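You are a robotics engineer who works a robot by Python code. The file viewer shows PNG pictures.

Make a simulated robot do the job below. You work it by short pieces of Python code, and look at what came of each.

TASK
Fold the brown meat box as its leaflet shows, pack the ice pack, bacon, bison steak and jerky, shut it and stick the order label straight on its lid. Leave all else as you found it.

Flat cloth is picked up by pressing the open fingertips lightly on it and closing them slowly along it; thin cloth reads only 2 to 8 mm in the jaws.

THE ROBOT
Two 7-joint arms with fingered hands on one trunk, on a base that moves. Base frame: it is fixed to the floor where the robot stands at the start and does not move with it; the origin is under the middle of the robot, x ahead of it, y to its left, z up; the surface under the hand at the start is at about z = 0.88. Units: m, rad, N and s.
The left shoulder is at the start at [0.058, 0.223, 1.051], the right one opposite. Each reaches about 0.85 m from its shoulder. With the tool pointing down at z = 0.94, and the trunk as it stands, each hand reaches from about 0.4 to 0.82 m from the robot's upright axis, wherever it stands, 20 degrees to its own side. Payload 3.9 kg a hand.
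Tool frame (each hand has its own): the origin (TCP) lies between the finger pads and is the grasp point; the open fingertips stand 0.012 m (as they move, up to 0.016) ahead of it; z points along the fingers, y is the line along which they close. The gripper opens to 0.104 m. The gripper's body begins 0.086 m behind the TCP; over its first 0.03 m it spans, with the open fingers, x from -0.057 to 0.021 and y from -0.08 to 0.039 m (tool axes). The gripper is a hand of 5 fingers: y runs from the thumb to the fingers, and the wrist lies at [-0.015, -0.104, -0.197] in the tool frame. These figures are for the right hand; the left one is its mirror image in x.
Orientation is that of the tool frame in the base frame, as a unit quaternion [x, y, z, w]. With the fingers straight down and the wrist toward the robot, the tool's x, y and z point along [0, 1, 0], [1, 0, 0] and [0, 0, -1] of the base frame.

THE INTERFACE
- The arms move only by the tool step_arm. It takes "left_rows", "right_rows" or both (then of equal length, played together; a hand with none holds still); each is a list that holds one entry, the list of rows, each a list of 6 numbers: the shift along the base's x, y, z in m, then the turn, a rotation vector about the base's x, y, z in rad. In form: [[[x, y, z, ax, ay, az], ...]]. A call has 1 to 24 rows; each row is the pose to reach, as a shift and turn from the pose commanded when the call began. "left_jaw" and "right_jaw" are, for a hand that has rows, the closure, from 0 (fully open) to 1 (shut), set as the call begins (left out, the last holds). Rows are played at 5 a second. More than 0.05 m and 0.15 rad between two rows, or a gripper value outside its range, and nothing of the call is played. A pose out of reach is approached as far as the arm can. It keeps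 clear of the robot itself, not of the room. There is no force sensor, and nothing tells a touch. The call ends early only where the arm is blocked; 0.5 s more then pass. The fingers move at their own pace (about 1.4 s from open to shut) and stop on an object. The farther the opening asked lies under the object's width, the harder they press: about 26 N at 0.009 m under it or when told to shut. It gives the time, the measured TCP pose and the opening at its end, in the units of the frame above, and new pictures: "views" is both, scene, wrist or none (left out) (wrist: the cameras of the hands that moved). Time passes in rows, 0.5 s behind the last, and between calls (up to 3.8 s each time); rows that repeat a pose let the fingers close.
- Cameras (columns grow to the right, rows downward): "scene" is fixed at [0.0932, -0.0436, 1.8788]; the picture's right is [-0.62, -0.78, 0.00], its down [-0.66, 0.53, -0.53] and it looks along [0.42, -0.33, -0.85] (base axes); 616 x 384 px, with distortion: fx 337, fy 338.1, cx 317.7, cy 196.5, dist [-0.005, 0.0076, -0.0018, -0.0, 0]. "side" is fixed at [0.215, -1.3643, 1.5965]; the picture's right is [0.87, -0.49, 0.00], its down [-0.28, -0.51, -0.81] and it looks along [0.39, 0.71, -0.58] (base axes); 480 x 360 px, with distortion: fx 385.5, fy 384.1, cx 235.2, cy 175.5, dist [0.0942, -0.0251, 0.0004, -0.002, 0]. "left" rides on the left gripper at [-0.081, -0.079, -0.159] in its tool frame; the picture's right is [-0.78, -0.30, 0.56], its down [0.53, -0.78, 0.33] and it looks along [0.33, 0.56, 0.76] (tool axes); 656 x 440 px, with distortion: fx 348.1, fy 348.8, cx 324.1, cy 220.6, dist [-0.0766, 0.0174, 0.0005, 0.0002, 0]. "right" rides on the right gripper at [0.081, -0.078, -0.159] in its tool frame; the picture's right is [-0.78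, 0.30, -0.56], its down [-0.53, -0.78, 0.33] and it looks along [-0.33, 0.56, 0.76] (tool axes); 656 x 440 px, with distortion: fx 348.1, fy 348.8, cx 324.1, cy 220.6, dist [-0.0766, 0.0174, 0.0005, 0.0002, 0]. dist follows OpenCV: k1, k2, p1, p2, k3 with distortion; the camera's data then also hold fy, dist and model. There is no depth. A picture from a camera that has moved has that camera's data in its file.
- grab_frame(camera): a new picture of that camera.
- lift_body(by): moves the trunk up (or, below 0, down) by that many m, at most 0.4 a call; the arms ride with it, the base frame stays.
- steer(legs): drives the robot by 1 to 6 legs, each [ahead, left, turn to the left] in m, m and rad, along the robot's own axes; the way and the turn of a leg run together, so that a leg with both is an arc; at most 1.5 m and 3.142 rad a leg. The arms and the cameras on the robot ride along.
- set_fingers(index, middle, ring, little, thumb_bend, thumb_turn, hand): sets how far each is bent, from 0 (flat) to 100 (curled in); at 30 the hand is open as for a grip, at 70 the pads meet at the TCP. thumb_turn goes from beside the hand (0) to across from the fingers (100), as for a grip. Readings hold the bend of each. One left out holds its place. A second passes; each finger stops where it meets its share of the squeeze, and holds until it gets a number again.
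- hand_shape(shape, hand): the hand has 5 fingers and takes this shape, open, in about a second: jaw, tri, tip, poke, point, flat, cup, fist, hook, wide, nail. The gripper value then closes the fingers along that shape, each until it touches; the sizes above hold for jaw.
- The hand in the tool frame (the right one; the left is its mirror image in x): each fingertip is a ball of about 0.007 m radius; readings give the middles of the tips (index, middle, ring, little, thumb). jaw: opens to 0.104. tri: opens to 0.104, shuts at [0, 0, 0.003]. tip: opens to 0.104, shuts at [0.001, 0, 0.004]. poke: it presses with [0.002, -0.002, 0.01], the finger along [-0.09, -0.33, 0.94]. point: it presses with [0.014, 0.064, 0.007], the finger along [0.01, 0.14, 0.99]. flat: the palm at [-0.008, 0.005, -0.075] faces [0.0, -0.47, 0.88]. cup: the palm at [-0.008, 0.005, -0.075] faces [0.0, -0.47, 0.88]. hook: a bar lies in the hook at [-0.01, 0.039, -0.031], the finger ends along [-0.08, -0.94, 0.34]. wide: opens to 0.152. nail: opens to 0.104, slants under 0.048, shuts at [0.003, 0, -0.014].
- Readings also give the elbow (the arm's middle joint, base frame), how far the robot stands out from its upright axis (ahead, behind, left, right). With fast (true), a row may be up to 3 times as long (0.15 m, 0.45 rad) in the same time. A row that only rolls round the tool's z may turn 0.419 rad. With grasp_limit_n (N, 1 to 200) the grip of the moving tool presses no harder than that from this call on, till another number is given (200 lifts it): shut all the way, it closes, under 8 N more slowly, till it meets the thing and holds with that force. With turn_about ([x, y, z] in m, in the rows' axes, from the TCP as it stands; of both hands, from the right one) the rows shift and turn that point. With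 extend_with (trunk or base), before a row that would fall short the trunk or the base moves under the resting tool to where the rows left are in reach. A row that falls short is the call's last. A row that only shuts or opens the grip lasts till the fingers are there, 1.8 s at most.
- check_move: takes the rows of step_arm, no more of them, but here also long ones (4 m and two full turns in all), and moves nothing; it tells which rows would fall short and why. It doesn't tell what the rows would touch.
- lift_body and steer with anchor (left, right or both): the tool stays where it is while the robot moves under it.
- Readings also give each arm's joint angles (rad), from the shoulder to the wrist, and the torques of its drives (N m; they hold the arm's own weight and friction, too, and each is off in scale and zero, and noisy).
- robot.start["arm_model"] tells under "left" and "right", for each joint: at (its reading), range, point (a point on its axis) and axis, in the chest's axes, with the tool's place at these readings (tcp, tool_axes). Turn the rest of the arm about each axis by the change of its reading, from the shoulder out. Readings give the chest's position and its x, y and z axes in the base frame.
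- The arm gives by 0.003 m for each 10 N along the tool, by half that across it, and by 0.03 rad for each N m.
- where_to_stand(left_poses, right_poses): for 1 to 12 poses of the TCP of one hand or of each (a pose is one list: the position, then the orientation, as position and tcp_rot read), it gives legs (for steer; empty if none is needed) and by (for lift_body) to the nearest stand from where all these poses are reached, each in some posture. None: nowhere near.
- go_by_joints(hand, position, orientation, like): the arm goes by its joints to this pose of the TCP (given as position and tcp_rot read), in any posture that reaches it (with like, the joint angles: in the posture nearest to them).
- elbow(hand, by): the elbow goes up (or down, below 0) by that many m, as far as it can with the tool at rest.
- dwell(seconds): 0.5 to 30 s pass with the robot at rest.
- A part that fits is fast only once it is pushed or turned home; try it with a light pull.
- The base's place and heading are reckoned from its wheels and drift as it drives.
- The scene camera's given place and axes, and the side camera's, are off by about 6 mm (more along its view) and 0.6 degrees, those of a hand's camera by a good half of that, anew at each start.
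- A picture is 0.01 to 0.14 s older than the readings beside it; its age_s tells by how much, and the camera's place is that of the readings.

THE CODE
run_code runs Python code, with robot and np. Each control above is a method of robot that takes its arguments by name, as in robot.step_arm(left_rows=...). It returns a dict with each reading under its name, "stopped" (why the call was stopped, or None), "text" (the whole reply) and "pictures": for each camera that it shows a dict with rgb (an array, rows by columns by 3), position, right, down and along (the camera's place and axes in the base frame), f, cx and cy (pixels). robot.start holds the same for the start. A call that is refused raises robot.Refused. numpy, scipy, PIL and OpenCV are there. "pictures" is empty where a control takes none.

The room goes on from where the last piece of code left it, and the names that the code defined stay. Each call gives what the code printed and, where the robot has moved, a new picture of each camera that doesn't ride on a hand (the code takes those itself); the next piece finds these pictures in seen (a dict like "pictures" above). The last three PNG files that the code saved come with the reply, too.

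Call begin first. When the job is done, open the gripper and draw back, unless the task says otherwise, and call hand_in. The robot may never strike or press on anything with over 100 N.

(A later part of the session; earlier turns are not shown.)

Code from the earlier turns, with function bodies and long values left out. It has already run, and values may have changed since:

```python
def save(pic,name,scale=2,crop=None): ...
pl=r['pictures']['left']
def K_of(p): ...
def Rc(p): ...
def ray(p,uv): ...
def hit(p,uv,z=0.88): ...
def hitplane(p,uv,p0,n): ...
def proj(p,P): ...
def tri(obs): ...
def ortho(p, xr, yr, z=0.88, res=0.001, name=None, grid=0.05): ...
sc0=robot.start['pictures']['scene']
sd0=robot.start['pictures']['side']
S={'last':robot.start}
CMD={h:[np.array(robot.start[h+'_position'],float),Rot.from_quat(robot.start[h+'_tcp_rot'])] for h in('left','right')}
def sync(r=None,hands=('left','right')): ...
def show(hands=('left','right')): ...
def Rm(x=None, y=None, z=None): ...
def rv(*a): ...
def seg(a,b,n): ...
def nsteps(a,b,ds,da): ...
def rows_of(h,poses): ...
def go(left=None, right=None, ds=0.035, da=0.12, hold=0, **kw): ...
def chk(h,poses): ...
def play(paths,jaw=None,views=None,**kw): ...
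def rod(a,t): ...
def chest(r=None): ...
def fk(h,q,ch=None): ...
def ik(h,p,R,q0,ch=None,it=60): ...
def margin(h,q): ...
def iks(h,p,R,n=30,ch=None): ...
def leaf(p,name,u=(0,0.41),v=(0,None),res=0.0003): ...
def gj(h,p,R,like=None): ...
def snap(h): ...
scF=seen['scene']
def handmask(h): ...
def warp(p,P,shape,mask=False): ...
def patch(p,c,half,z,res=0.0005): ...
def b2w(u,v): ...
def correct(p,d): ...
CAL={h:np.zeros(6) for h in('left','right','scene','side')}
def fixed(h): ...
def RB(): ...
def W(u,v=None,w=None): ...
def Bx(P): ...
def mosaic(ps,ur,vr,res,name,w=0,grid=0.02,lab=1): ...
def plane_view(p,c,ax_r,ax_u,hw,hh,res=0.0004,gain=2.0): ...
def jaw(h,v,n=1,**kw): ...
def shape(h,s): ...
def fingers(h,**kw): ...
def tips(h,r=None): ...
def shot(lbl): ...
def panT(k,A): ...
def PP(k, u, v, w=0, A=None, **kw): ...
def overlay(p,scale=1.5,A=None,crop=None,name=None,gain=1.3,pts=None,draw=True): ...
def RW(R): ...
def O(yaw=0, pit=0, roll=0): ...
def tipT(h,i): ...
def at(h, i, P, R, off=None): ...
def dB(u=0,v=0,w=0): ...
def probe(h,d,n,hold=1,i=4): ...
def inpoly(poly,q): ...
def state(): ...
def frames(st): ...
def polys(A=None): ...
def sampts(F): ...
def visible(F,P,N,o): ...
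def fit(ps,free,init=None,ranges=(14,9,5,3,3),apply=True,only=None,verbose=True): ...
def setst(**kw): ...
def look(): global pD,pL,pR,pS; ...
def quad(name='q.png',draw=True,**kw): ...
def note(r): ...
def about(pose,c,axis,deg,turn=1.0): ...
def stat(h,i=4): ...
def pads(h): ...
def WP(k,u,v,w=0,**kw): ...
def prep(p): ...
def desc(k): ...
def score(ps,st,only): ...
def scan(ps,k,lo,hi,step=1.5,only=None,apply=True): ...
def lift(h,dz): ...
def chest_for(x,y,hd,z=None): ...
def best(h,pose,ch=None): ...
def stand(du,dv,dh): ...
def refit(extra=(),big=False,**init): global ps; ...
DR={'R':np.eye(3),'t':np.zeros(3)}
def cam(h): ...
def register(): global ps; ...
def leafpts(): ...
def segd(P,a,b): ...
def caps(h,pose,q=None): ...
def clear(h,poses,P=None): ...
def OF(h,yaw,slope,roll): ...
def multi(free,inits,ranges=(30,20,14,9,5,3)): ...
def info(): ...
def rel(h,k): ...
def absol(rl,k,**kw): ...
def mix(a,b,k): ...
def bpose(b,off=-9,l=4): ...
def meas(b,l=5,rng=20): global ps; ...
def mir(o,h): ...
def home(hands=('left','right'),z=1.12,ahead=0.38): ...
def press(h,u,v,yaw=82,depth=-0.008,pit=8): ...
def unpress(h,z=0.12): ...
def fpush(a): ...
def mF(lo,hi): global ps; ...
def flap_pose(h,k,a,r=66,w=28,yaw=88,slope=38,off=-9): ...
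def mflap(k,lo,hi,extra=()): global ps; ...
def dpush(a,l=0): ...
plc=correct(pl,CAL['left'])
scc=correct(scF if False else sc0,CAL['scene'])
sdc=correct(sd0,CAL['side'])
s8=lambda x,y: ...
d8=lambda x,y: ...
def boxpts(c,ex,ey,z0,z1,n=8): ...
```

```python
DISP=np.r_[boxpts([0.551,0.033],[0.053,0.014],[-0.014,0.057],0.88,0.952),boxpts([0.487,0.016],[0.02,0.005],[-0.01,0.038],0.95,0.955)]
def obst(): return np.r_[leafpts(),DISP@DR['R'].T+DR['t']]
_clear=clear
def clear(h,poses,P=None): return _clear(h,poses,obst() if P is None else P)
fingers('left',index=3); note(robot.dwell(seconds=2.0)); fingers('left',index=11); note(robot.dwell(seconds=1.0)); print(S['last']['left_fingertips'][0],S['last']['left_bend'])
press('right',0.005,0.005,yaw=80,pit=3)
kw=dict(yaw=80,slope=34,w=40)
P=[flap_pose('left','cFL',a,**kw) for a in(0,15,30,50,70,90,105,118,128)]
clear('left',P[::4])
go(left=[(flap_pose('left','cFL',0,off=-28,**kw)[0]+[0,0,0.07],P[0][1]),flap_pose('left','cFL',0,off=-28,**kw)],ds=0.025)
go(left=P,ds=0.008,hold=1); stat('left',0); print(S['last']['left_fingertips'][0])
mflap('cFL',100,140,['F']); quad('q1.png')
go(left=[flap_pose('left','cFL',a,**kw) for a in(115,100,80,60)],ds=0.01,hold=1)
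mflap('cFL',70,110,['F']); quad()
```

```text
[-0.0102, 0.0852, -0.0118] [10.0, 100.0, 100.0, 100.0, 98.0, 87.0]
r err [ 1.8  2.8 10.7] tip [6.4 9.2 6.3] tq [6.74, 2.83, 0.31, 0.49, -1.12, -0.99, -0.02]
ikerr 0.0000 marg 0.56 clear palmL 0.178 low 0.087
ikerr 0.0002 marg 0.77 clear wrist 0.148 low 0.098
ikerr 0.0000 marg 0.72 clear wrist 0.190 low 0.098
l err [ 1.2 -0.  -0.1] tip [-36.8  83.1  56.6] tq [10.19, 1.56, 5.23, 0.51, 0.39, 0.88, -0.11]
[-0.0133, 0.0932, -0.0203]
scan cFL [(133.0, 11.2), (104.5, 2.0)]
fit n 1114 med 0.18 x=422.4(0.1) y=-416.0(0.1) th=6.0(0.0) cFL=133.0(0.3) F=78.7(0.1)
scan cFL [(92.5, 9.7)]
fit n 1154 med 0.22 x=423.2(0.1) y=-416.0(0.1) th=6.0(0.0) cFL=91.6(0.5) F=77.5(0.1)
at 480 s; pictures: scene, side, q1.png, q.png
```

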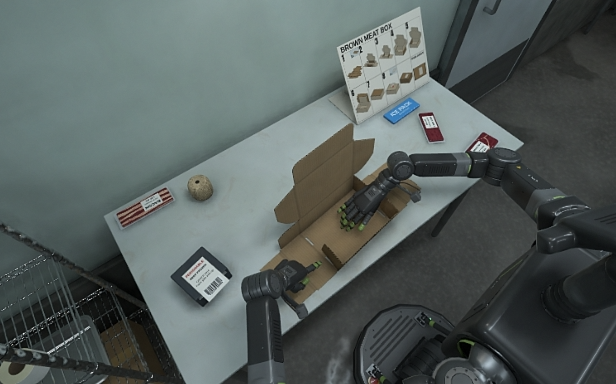

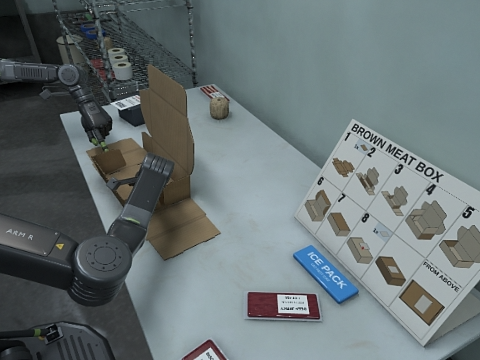

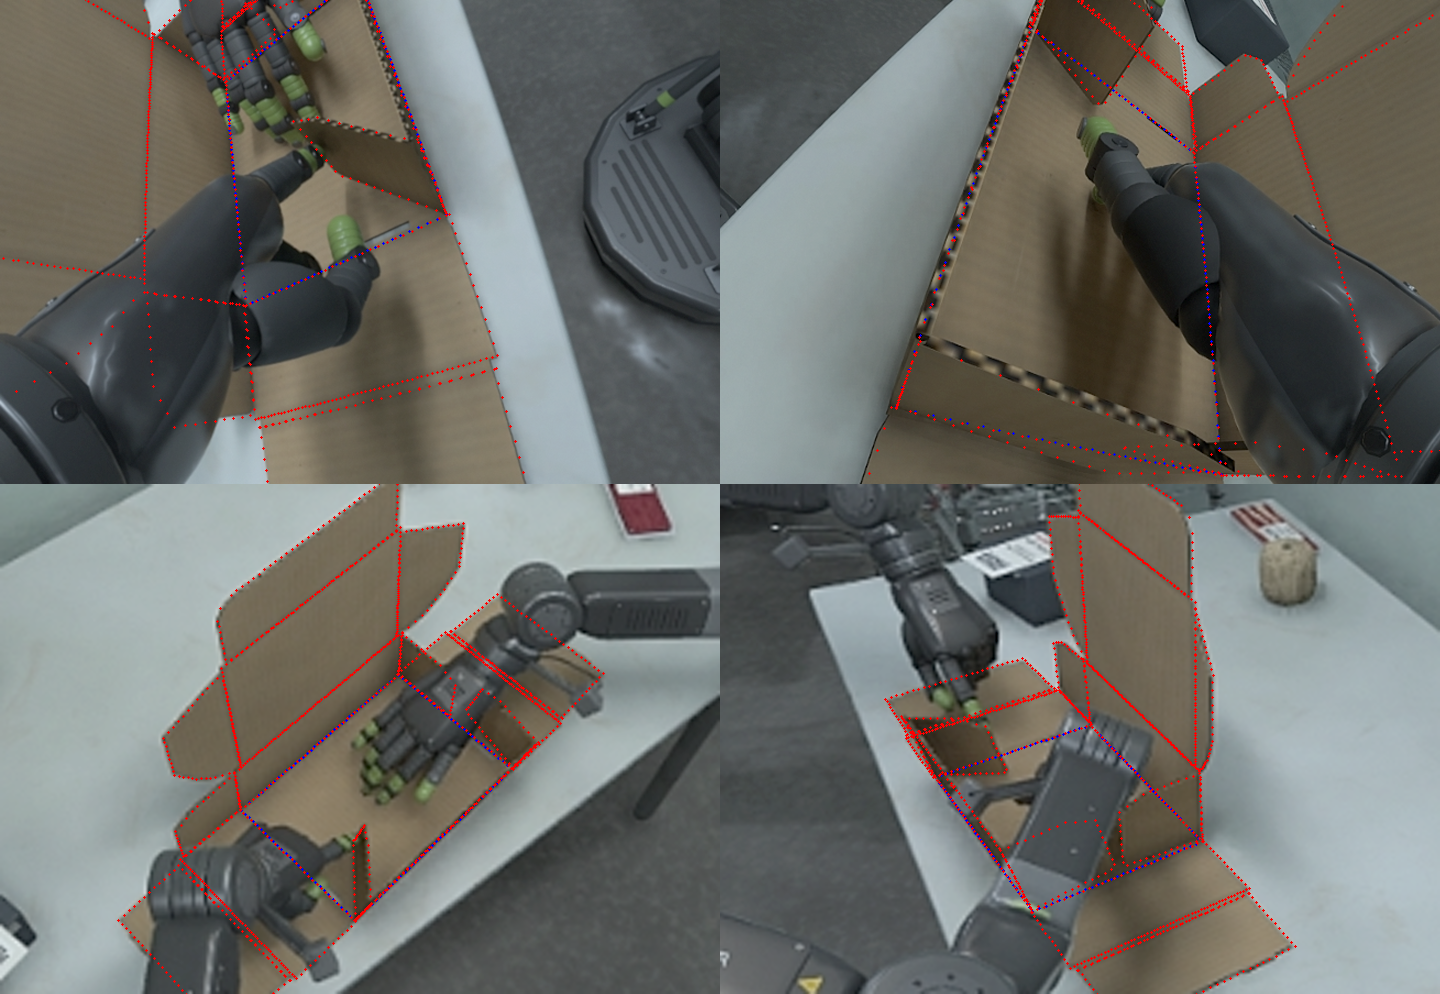

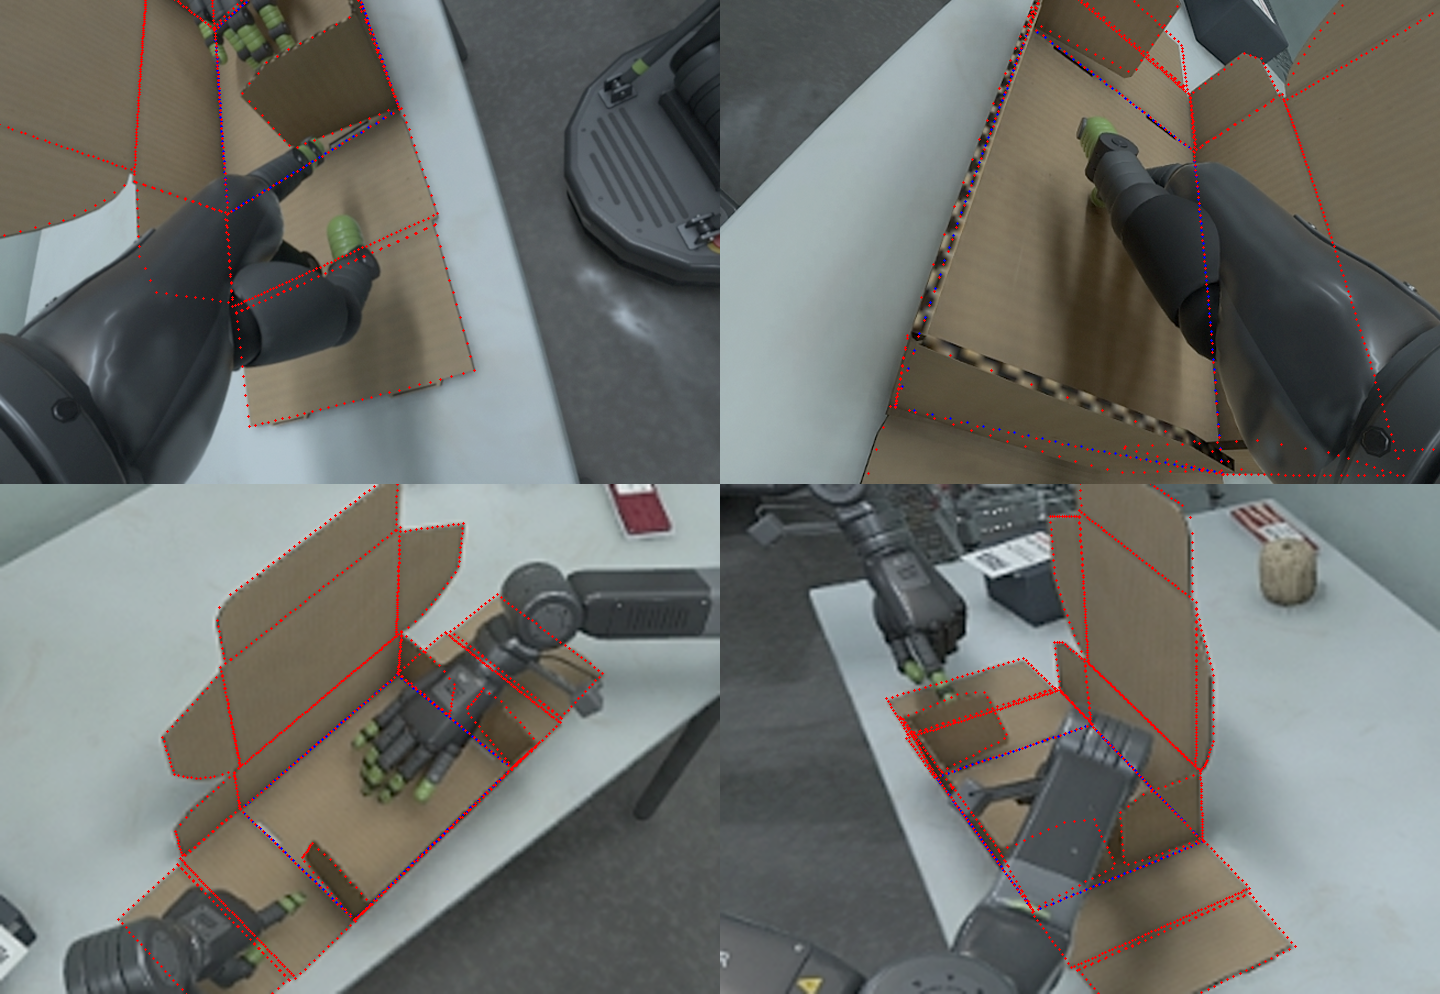

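```python
kw=dict(yaw=74,slope=29,w=36)
R=OF('left',-74,29,0)
P0=[at('left',0,W(-0.01,0.235,0.045),R),at('left',0,W(0.115,0.235,0.045),R),flap_pose('left','cBL',0,off=-22,r=70,**kw)]
P=[flap_pose('left','cBL',a,r=70 if a<40 else 66,**kw) for a in(0,15,30,50,70,90,105,118,126,132)]
clear('left',P0+P[:3]); print(S['last']['left_fingertips'][0])
D=DISP@DR['R'].T+DR['t']
for p,Rr in P0[1:]:
    T_=p+Rr.apply(np.r_[S['last']['left_fingertips'],[[0,-0.02,-0.02],[0.04,0.03,-0.02]]]); print(np.round([np.linalg.norm(D-t,axis=1).min() for t in T_],3))
```

```text
ikerr 0.0000 marg 0.89 clear palmL 0.074 low 0.077
ikerr 0.0000 marg 0.68 clear palmL 0.030 low 0.077
ikerr 0.0001 marg 0.77 clear wrist 0.034 low 0.067
ikerr 0.0000 marg 0.79 clear wrist 0.035 low 0.068
ikerr 0.0000 marg 0.82 clear wrist 0.039 low 0.069
ikerr 0.0000 marg 0.85 clear wrist 0.048 low 0.069
[-0.0143, 0.0952, -0.0237]
[0.137 0.037 0.03  0.032 0.081 0.036 0.062]
[0.177 0.074 0.065 0.063 0.119 0.07  0.101]
at 480 s; pictures: none, as the robot has not moved
```

```python
go(left=P0,ds=0.02); go(left=P,ds=0.008,hold=1); stat('left',0); print(S['last']['left_fingertips'][0])
mflap('cBL',100,150,['B']); quad('q1.png')
go(left=[flap_pose('left','cBL',a,**kw) for a in(118,100,80,65)],ds=0.01,hold=1)
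go(left=(CMD['left'][0]+dB(-0.04,0.04,0.03),None),hold=1)
mflap('cBL',70,110,['B','F','cFL','lid','DL']); quad()
```

```text
l err [ 1.1  0.4 -1.6] tip [31.6 86.2 38.9] tq [10.6, 1.95, 5.66, 0.07, 0.26, 1.11, -0.02]
[-0.0177, 0.097, -0.0255]
scan cBL [(131.5, 9.5), (148.0, 2.2)]
fit n 955 med 0.22 x=422.9(0.1) y=-415.7(0.1) th=5.9(0.0) cBL=132.4(0.3) B=91.4(0.1)
scan cBL [(92.5, 10.6)]
fit n 1095 med 0.17 x=423.3(0.1) y=-415.6(0.1) th=5.9(0.0) cBL=91.8(0.5) B=92.0(0.3) F=77.8(0.1) cFL=94.0(0.5) lid=-2.0(0.4) DL=-0.5(0.5)
at 493 s; pictures: scene, side, q1.png, q.png
```

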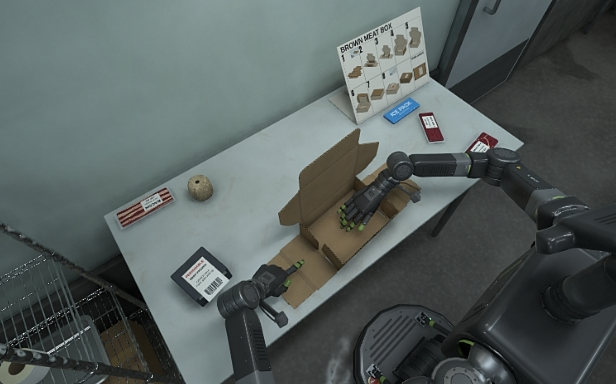

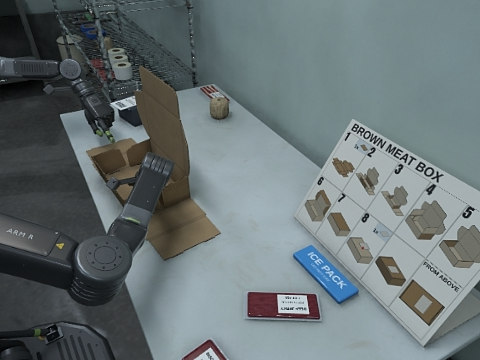

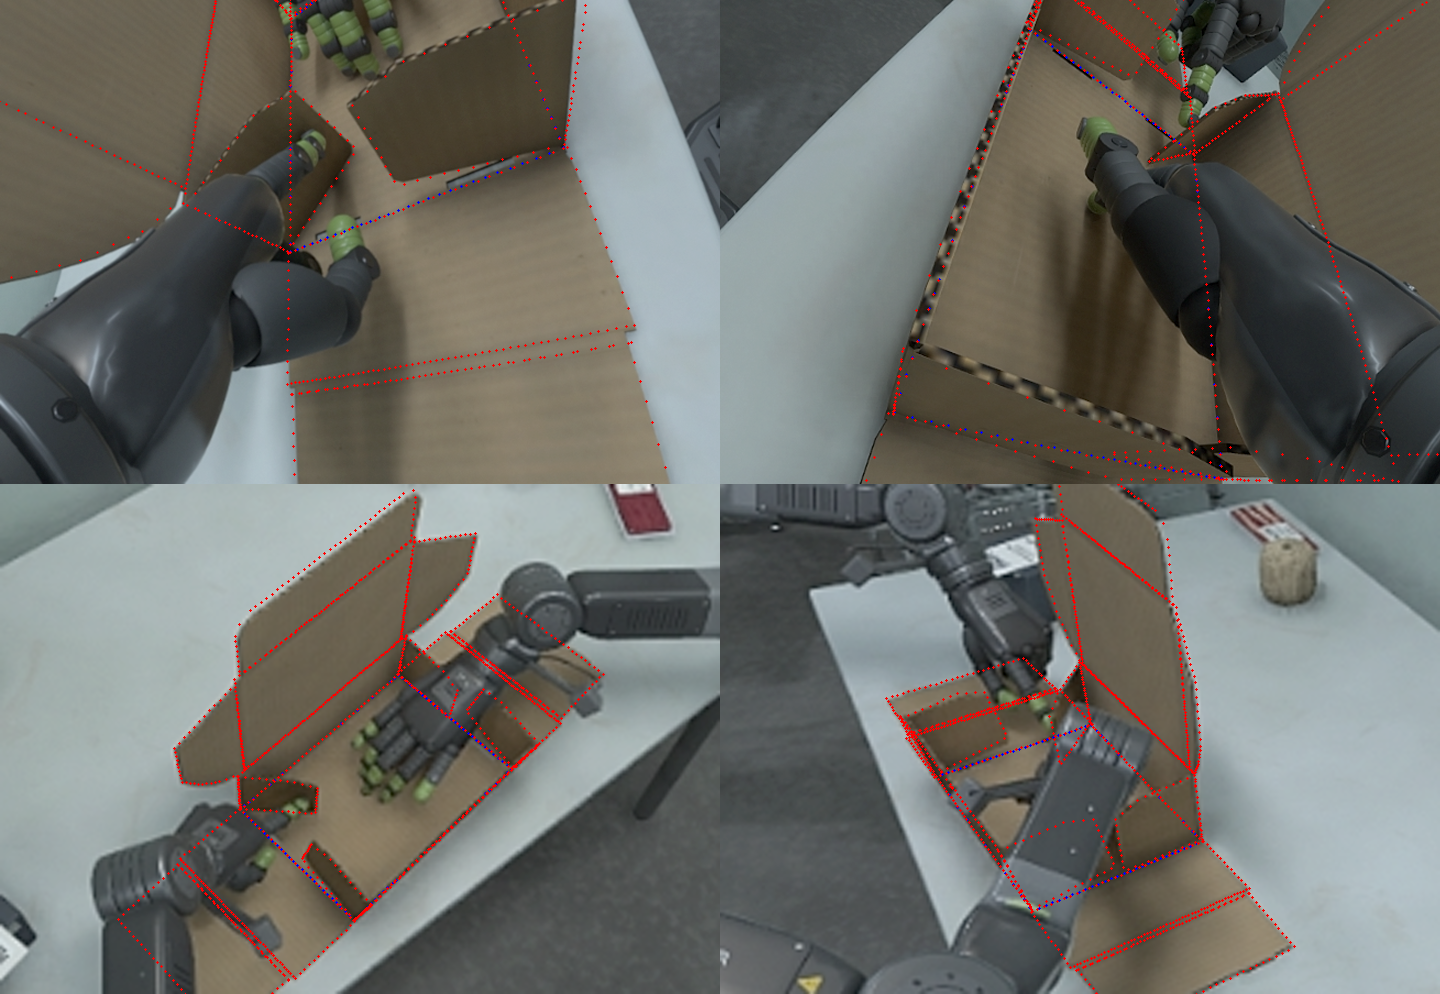

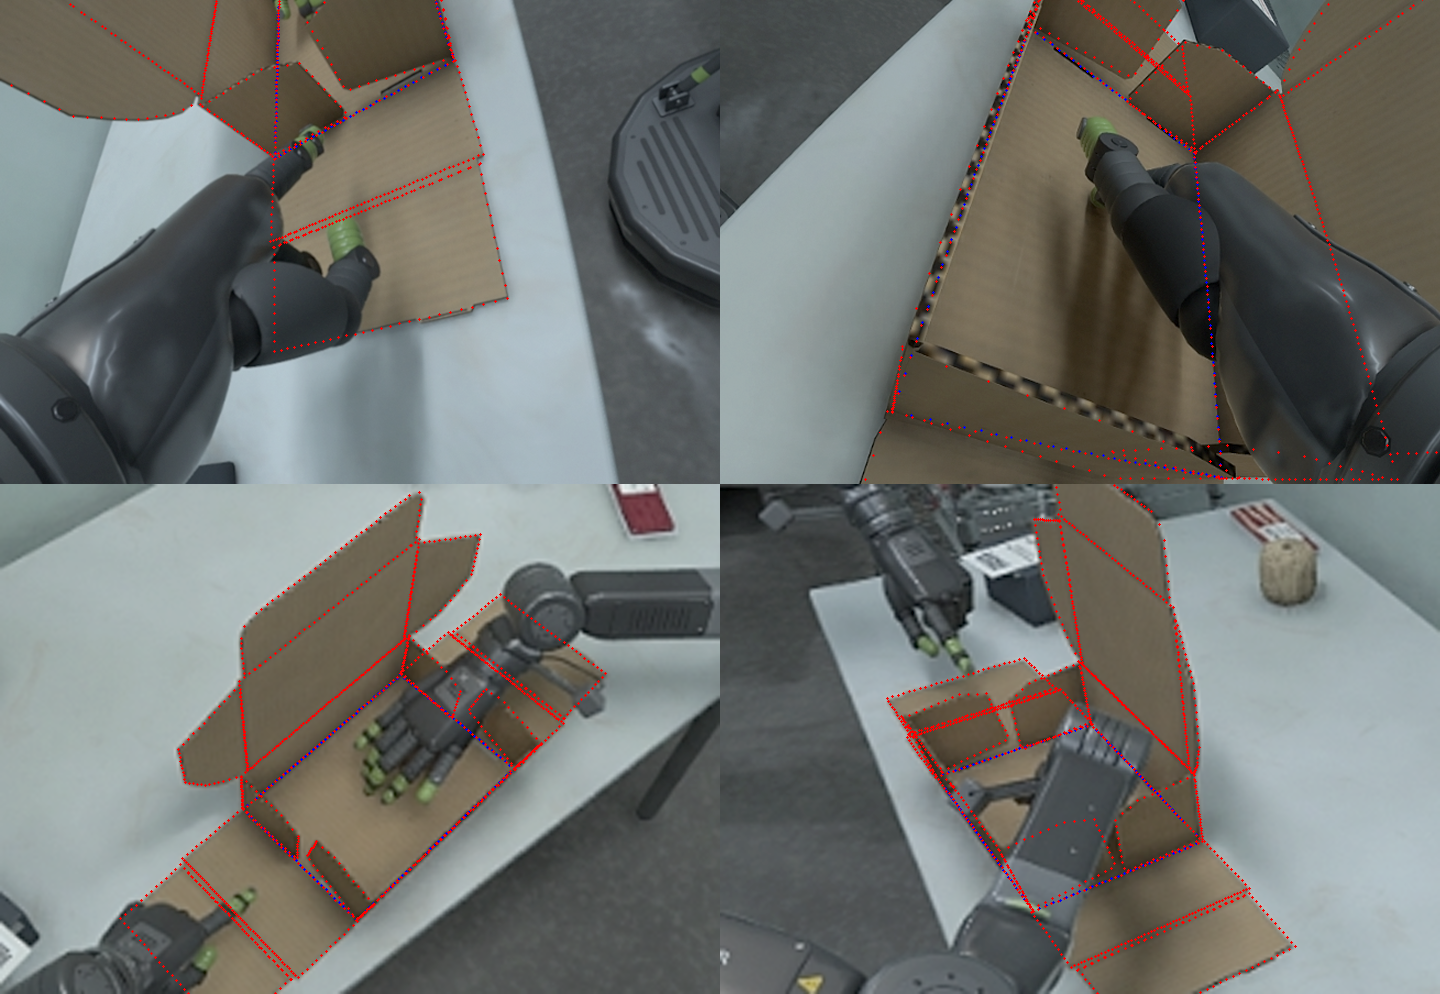

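```python
Rg=OF('left',-55,38,0)
def fpushL(a): return at('left',0,WP('F',-148,85,-9,F=a),Rg)
P=[(CMD['left'][0]+[0,0,0.05],CMD['left'][1]),at('left',0,W(-0.125,0.11,0.12),Rg),fpushL(65)]
clear('left',P)
go(left=P,ds=0.025); go(left=[fpushL(a) for a in(78,88,96)],ds=0.006,hold=1); stat('left',0); mF(75,100)
go(left=[fpushL(a) for a in(80,65)],ds=0.01,hold=1); mF(70,100)
go(left=[at('left',0,W(-0.125,0.14,0.13),Rg),at('left',0,W(-0.05,0.34,0.11),OF('left',-80,25,0))],ds=0.03)
unpress('right')
go(right=(W(-0.09,-0.1,0.17),O(10,0))); shape('right','jaw'); jaw('right',0.5,n=5)
refit(['F','B','lid']); quad()
```

```text
ikerr 0.0000 marg 0.80 clear palmL 0.126 low 0.145
ikerr 0.0001 marg 0.13 clear palmL 0.275 low 0.159
ikerr 0.0001 marg 0.16 clear palmL 0.273 low 0.090
l err [-1.9  0.7 -1.3] tip [-94.6  83.7  60.9] tq [8.42, 1.58, 5.82, -0.72, -0.39, 1.43, 0.06]
scan F [(91.5, 19.5)]
fit n 1000 med 0.11 x=422.1(0.1) y=-415.6(0.1) th=6.1(0.0) F=91.9(0.1)
scan F [(88.0, 20.6), (79.0, 14.6)]
fit n 1063 med 0.05 x=422.2(0.1) y=-415.5(0.1) th=6.1(0.0) F=87.5(0.1)
fit n 1269 med 0.29 x=421.0(0.2) y=-417.8(0.1) th=5.8(0.1) F=86.7(0.2) B=90.9(0.3) lid=-1.2(0.4)
at 511 s; pictures: scene, side, q.png
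```

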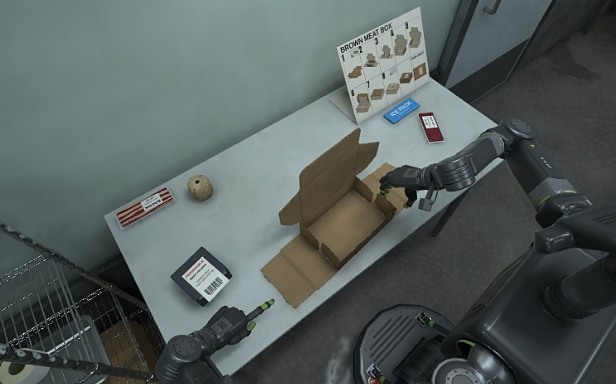

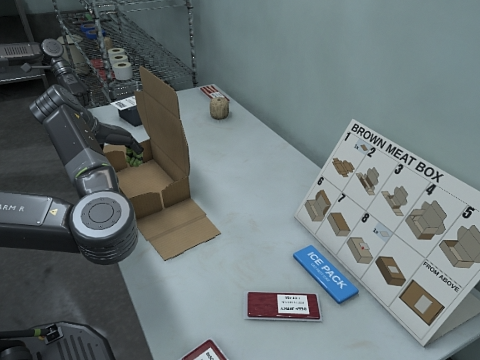

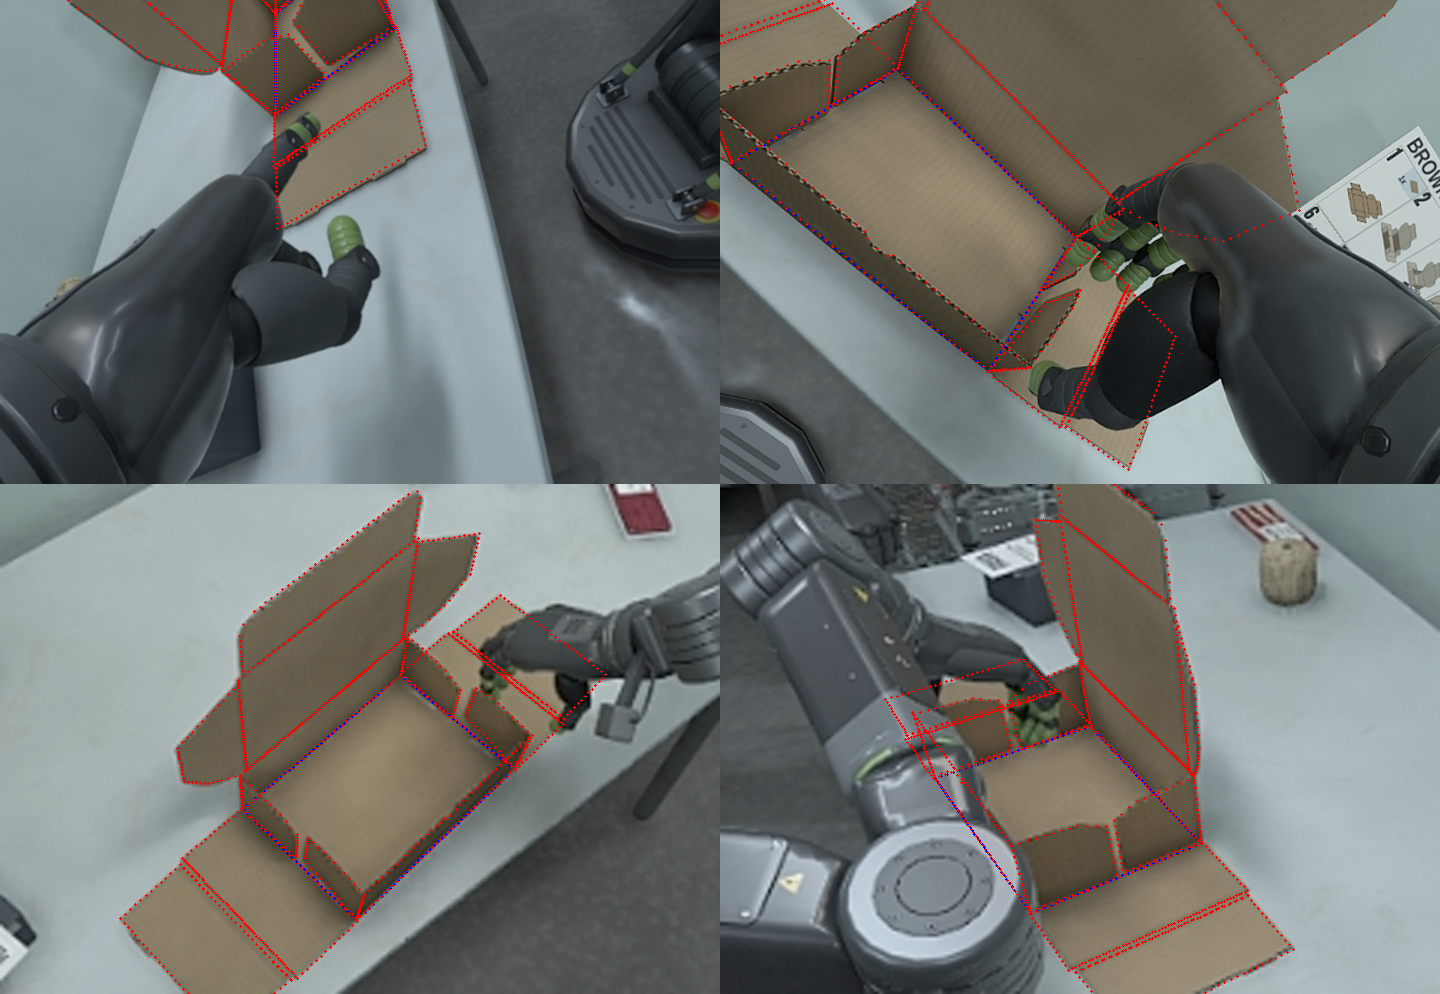

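```python
a=overlay(pS,4,crop=(0,200,260,384),draw=False,gain=1.8,name='s.png'); b=overlay(pD,4,crop=(30,0,260,140),draw=False,gain=1.8,name='s2.png'); show()
```

```text
left pos [0.3317 0.0205 0.9495] err [ 0.0012  0.0009 -0.003 ] rerr [-0.004  -0.0012  0.002 ] open 0.0568 q [ 1.304  1.311 -1.363  1.262  2.225 -1.401 -1.517] elb [0.0197, 0.0747, 1.1701]
right pos [ 0.3447 -0.5234  1.0515] err [ 0.0014  0.0011 -0.0001] rerr [ 0.0032 -0.0024  0.0001] open 0.0518 q [ 1.412  0.674 -1.18   2.281  1.    -1.698  1.246] elb [0.2563, -0.8582, 1.1572]
t 511.3 base [-0.0576, -0.4682, 0.081] chest [-0.0792, -0.4676, 1.1988]
at 511 s; pictures: s.png, s2.png
```

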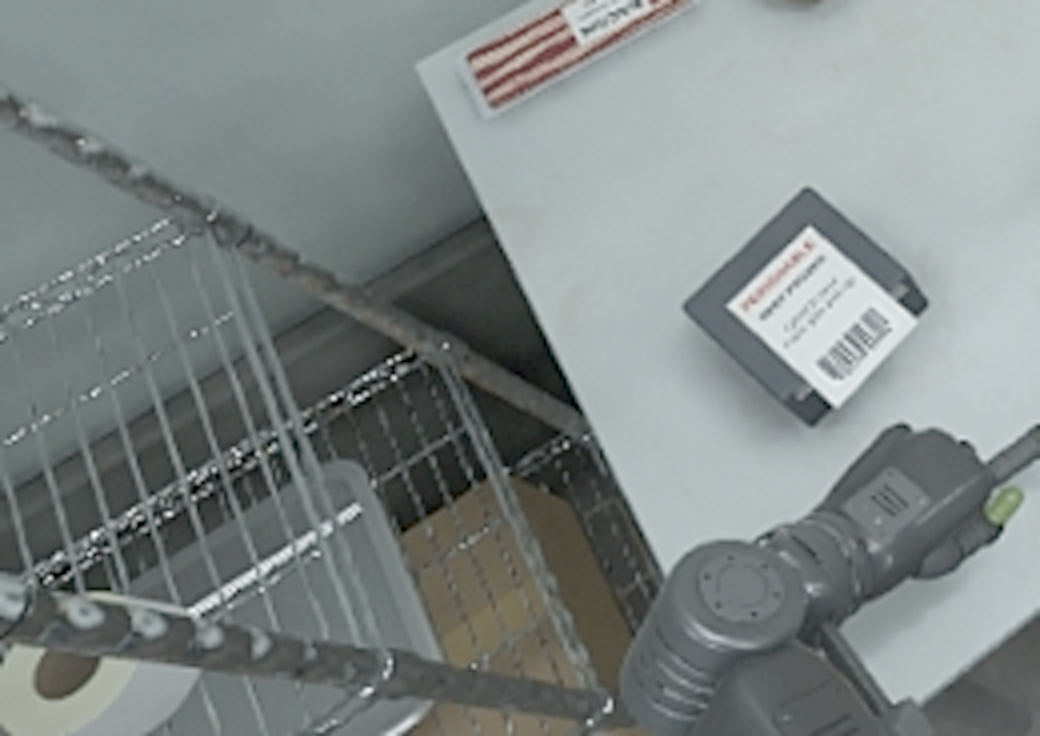

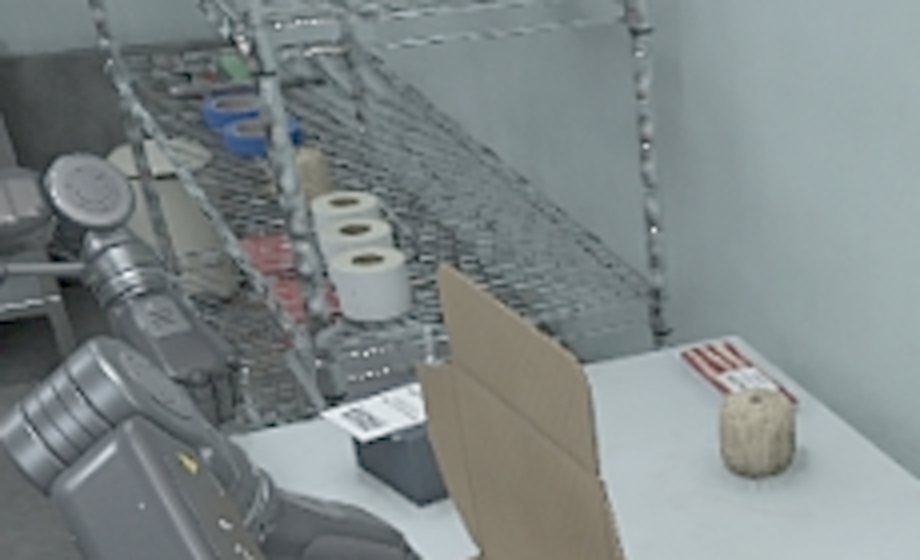

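```python
def post(a,b):
    da=ray(pS,a)[0][:2];db=ray(pD,b)[0][:2];oa=pS['position'][:2];ob=pD['position'][:2]
    t=np.linalg.solve(np.c_[da,-db],ob-oa);return oa+da*t[0]
pf=post((200/4,200+640/4),(30+290/4,190/4)); pb=post((210/4,200+220/4),(30+648/4,170/4)); print(pf,pb)
SHELF=np.array([np.r_[pf+(pb-pf)*k,z] for k in np.linspace(0,1,10) for z in np.linspace(0.8,1.6,17)])
def obst(): return np.r_[leafpts(),DISP@DR['R'].T+DR['t'],SHELF]
vp=0.012
go(right=[(W(-0.089,vp,0.13),O(0,0)),(W(-0.089,vp,0.056),O(0,0))],ds=0.02,hold=1)
jaw('right',1.0,n=3); print(Bx(tips('right'))*1000)
refit(['F']); quad()
```

```text
[0.5316 0.3965] [0.9438 0.3926]
[[-84.774   19.3205  51.603 ]
 [-84.0733   2.5178  53.3772]
 [-84.9714 -14.8861  56.0526]
 [-86.5572 -27.903   67.5354]
 [-96.9729  14.3199  52.812 ]]
fit n 1153 med 0.25 x=422.7(0.1) y=-418.6(0.1) th=5.3(0.0) F=83.3(0.2)
at 518 s; pictures: scene, side, q.png
```

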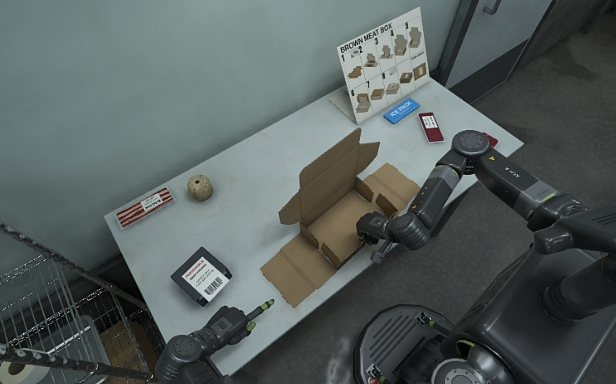

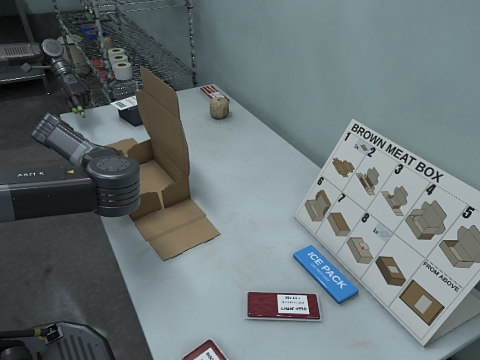

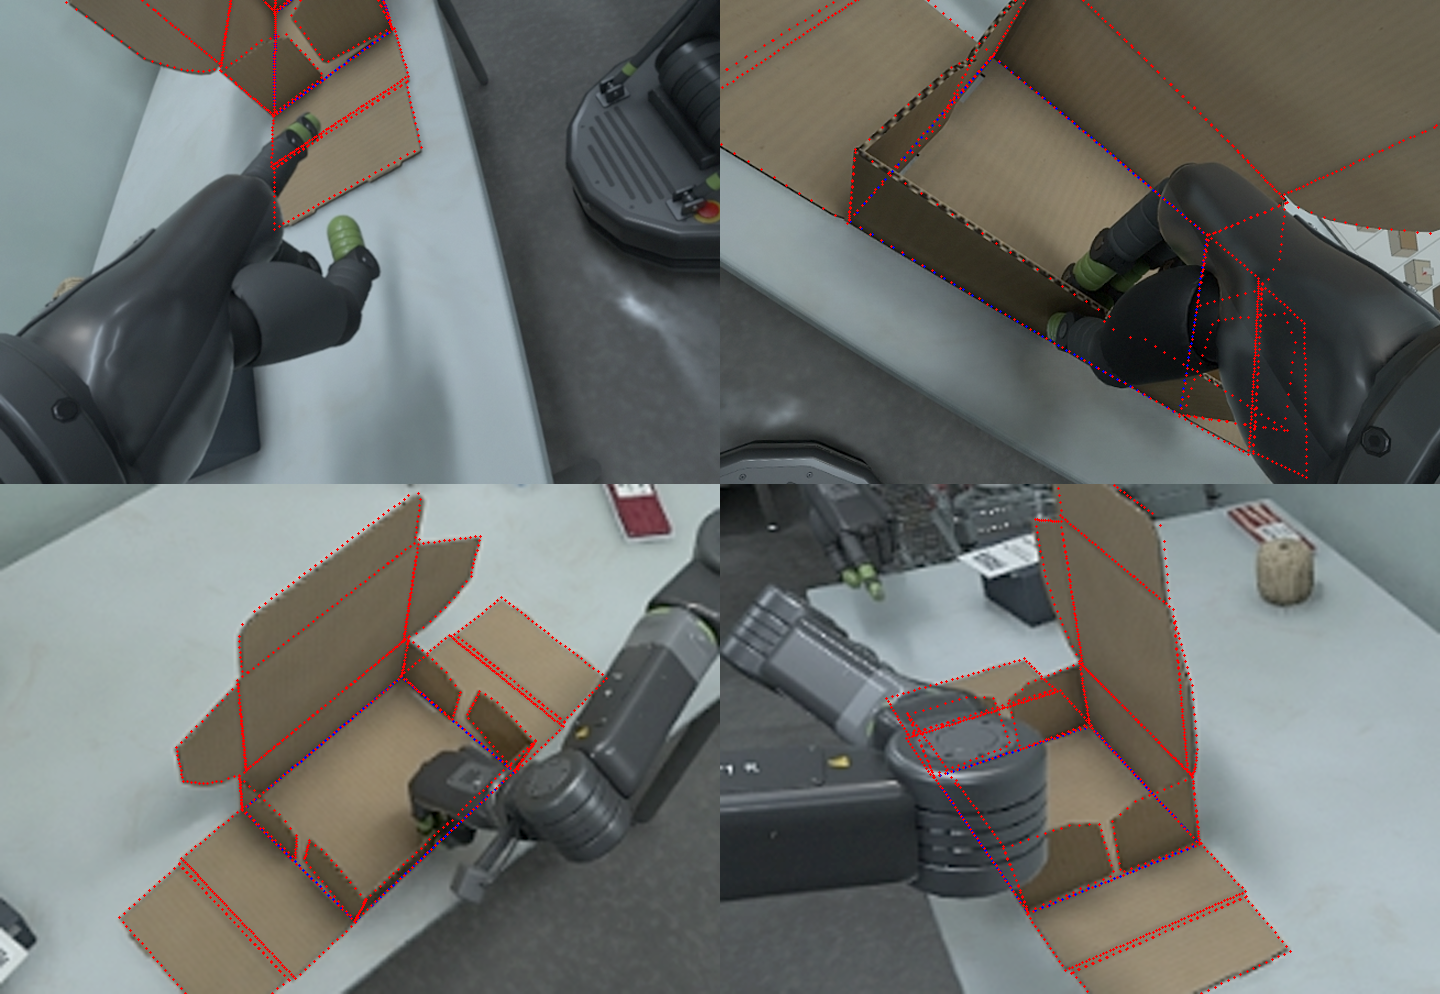

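```python
rl=rel('right','F'); s0=state()
def tilted(s,ang,du=0,dv=0,F=91):
    a=np.radians(ang); Rz=rv(0,0,np.radians(s['th'])); d=Rz.apply([86.5*(1-np.cos(a))+du,dv,0])
    return dict(s,x=s['x']+d[0],y=s['y']+d[1],pitch=ang,dz=86.5*np.sin(a),roll=0,F=F)
SFLAT=dict(s0)
go(right=[absol(rl,'F',**tilted(s0,18*k,12*k,-25*k,F=83+9*k)) for k in(0.25,0.5,0.75,1)],ds=0.008,hold=2)
setst(**tilted(s0,18,12,-25)); ps=look(); fit(ps,['x','y','th','F','pitch','roll','dz','B','lid','SL','SR'],ranges=(20,14,9,5,3)); quad()
print(Bx(WP('IL',-30,300)),Bx(WP('IL',-81,300)),Bx(WP('IL',30,300)), S['last']['left_fingertips'][0])
```

```text
fit n 1059 med 0.08 x=442.1(0.2) y=-442.4(0.1) th=4.2(0.1) F=91.4(0.2) pitch=18.1(0.1) roll=-0.0(0.1) dz=26.5(0.3) B=90.6(0.3) lid=-1.4(0.5) SL=0.5(0.3) SR=-0.2(0.4)
[-0.0281  0.3     0.0369] [-0.0766  0.3     0.0528] [0.0289 0.3    0.0183] [-0.0227, 0.1019, -0.0338]
at 520 s; pictures: scene, side, q.png
```

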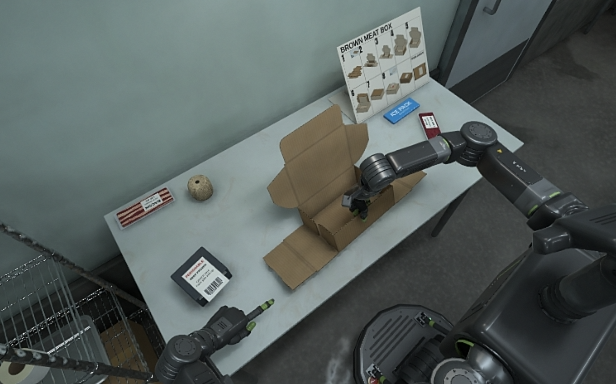

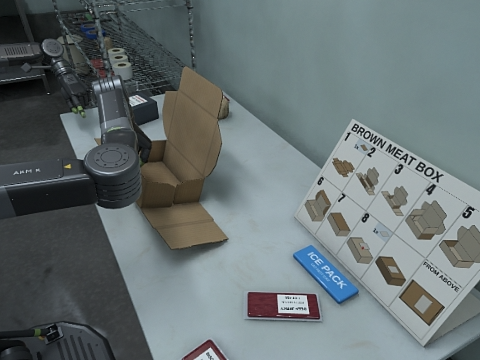

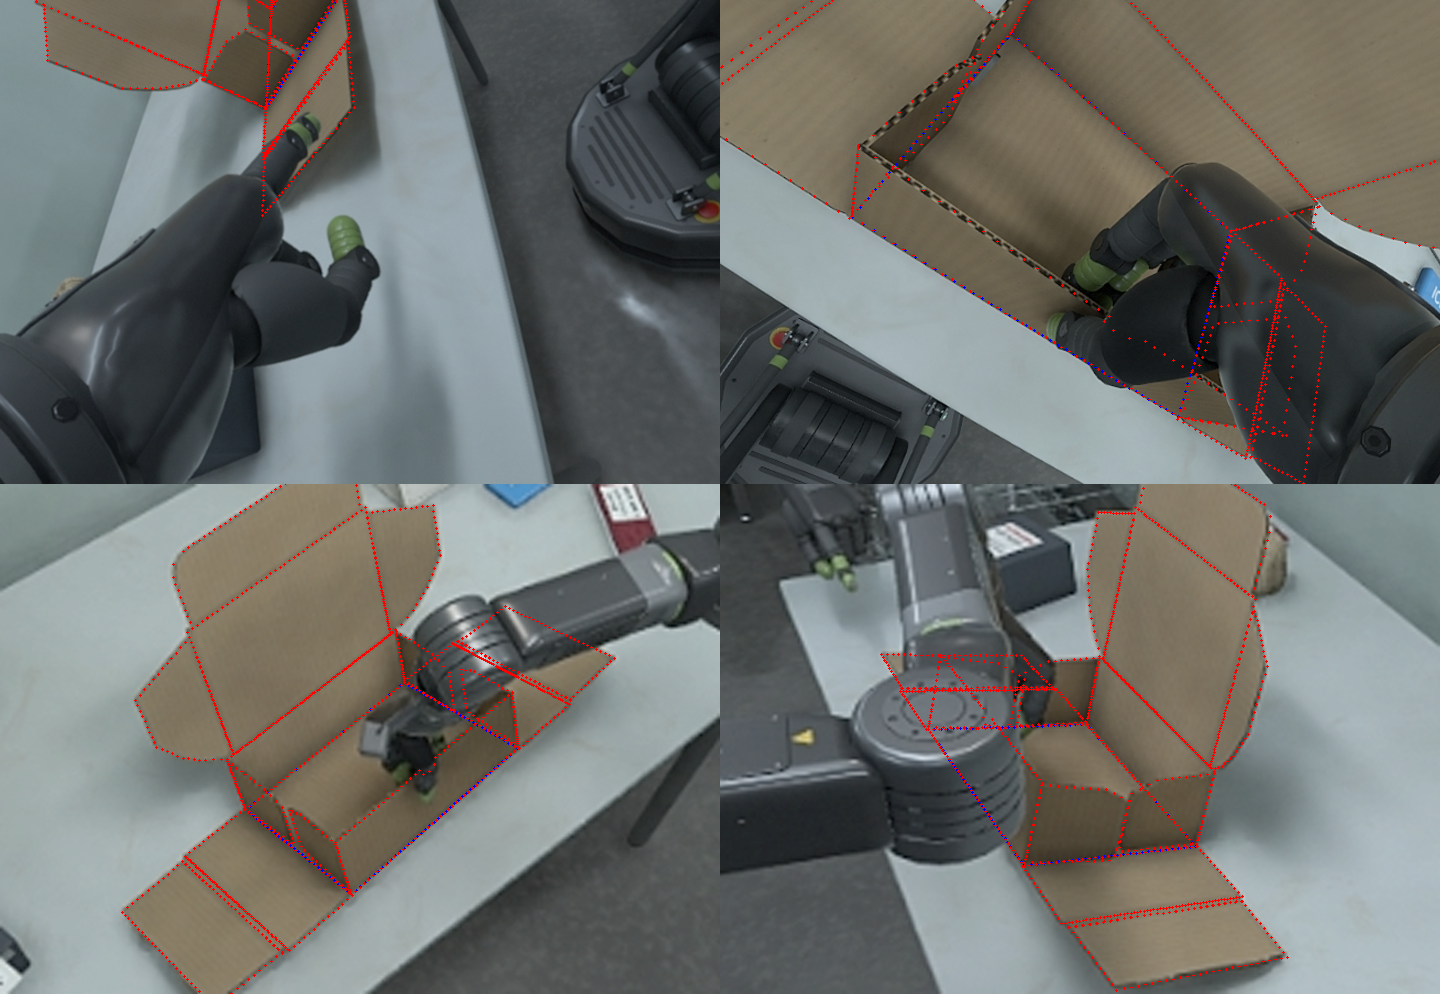

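```python
R=OF('left',-80,36,0)
P=[at('left',0,W(-0.055,0.33,0.05),R),at('left',0,W(-0.055,0.325,0.016),R),at('left',0,W(-0.055,0.272,0.016),R)]
clear('left',P)
go(left=P[0],ds=0.025); go(left=P[1:],ds=0.01,hold=1); stat('left',0)
s1=state(); rl=rel('right','F'); c=W(-0.004,0,0); sE=dict(s1,x=c[0]*1000,y=c[1]*1000,pitch=0,roll=0,dz=0,F=91)
go(right=[absol(rl,'F',**mix(s1,sE,k)) for k in(0.33,0.66,1)],ds=0.008,hold=1); stat('right')
jaw('right',0.6,n=2); setst(**sE); lift('right',0.07)
go(right=(W(-0.03,-0.12,0.16),O(60,3)))
shape('right','flat'); note(robot.dwell(seconds=1.0)); fingers('right',index=21,middle=19,ring=23,little=10); note(robot.dwell(seconds=1.0))
ps=look(); fit(ps,['x','y','th','F','pitch','roll','dz','B','lid','SL','SR'],init={'SL':5,'roll':3,'dz':8},ranges=(20,14,9,5,3)); quad(); print(S['last']['right_fingertips'])
```

```text
ikerr 0.0000 marg 0.69 clear palmL 0.051 low 0.081
ikerr 0.0000 marg 0.76 clear palmL 0.046 low 0.047
ikerr 0.0000 marg 0.83 clear palmL 0.062 low 0.047
l err [ 0.1  0.7 -0.7] tip [-55.2 273.4  15. ] tq [8.96, 3.91, 5.28, -0.21, 0.44, 0.37, -0.07]
r err [1.  1.5 0.8] tip [-95.6  12.8  55.2] tq [13.38, -0.56, 6.3, 1.17, -0.41, 0.0, -0.04]
fit n 1185 med 0.27 x=437.5(0.1) y=-460.9(0.2) th=3.2(0.1) F=88.0(0.2) pitch=-0.6(0.2) roll=-0.4(0.1) dz=0.0(0.3) B=91.0(0.3) lid=-3.0(0.4) SL=1.0(0.2) SR=0.7(0.4)
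[[0.007, 0.0701, -0.0025], [-0.0112, 0.0778, 0.0004], [-0.0284, 0.0689, -0.0033], [-0.0517, 0.07, -0.0287], [0.0403, 0.056, -0.0464]]
at 538 s; pictures: scene, side, q.png
```

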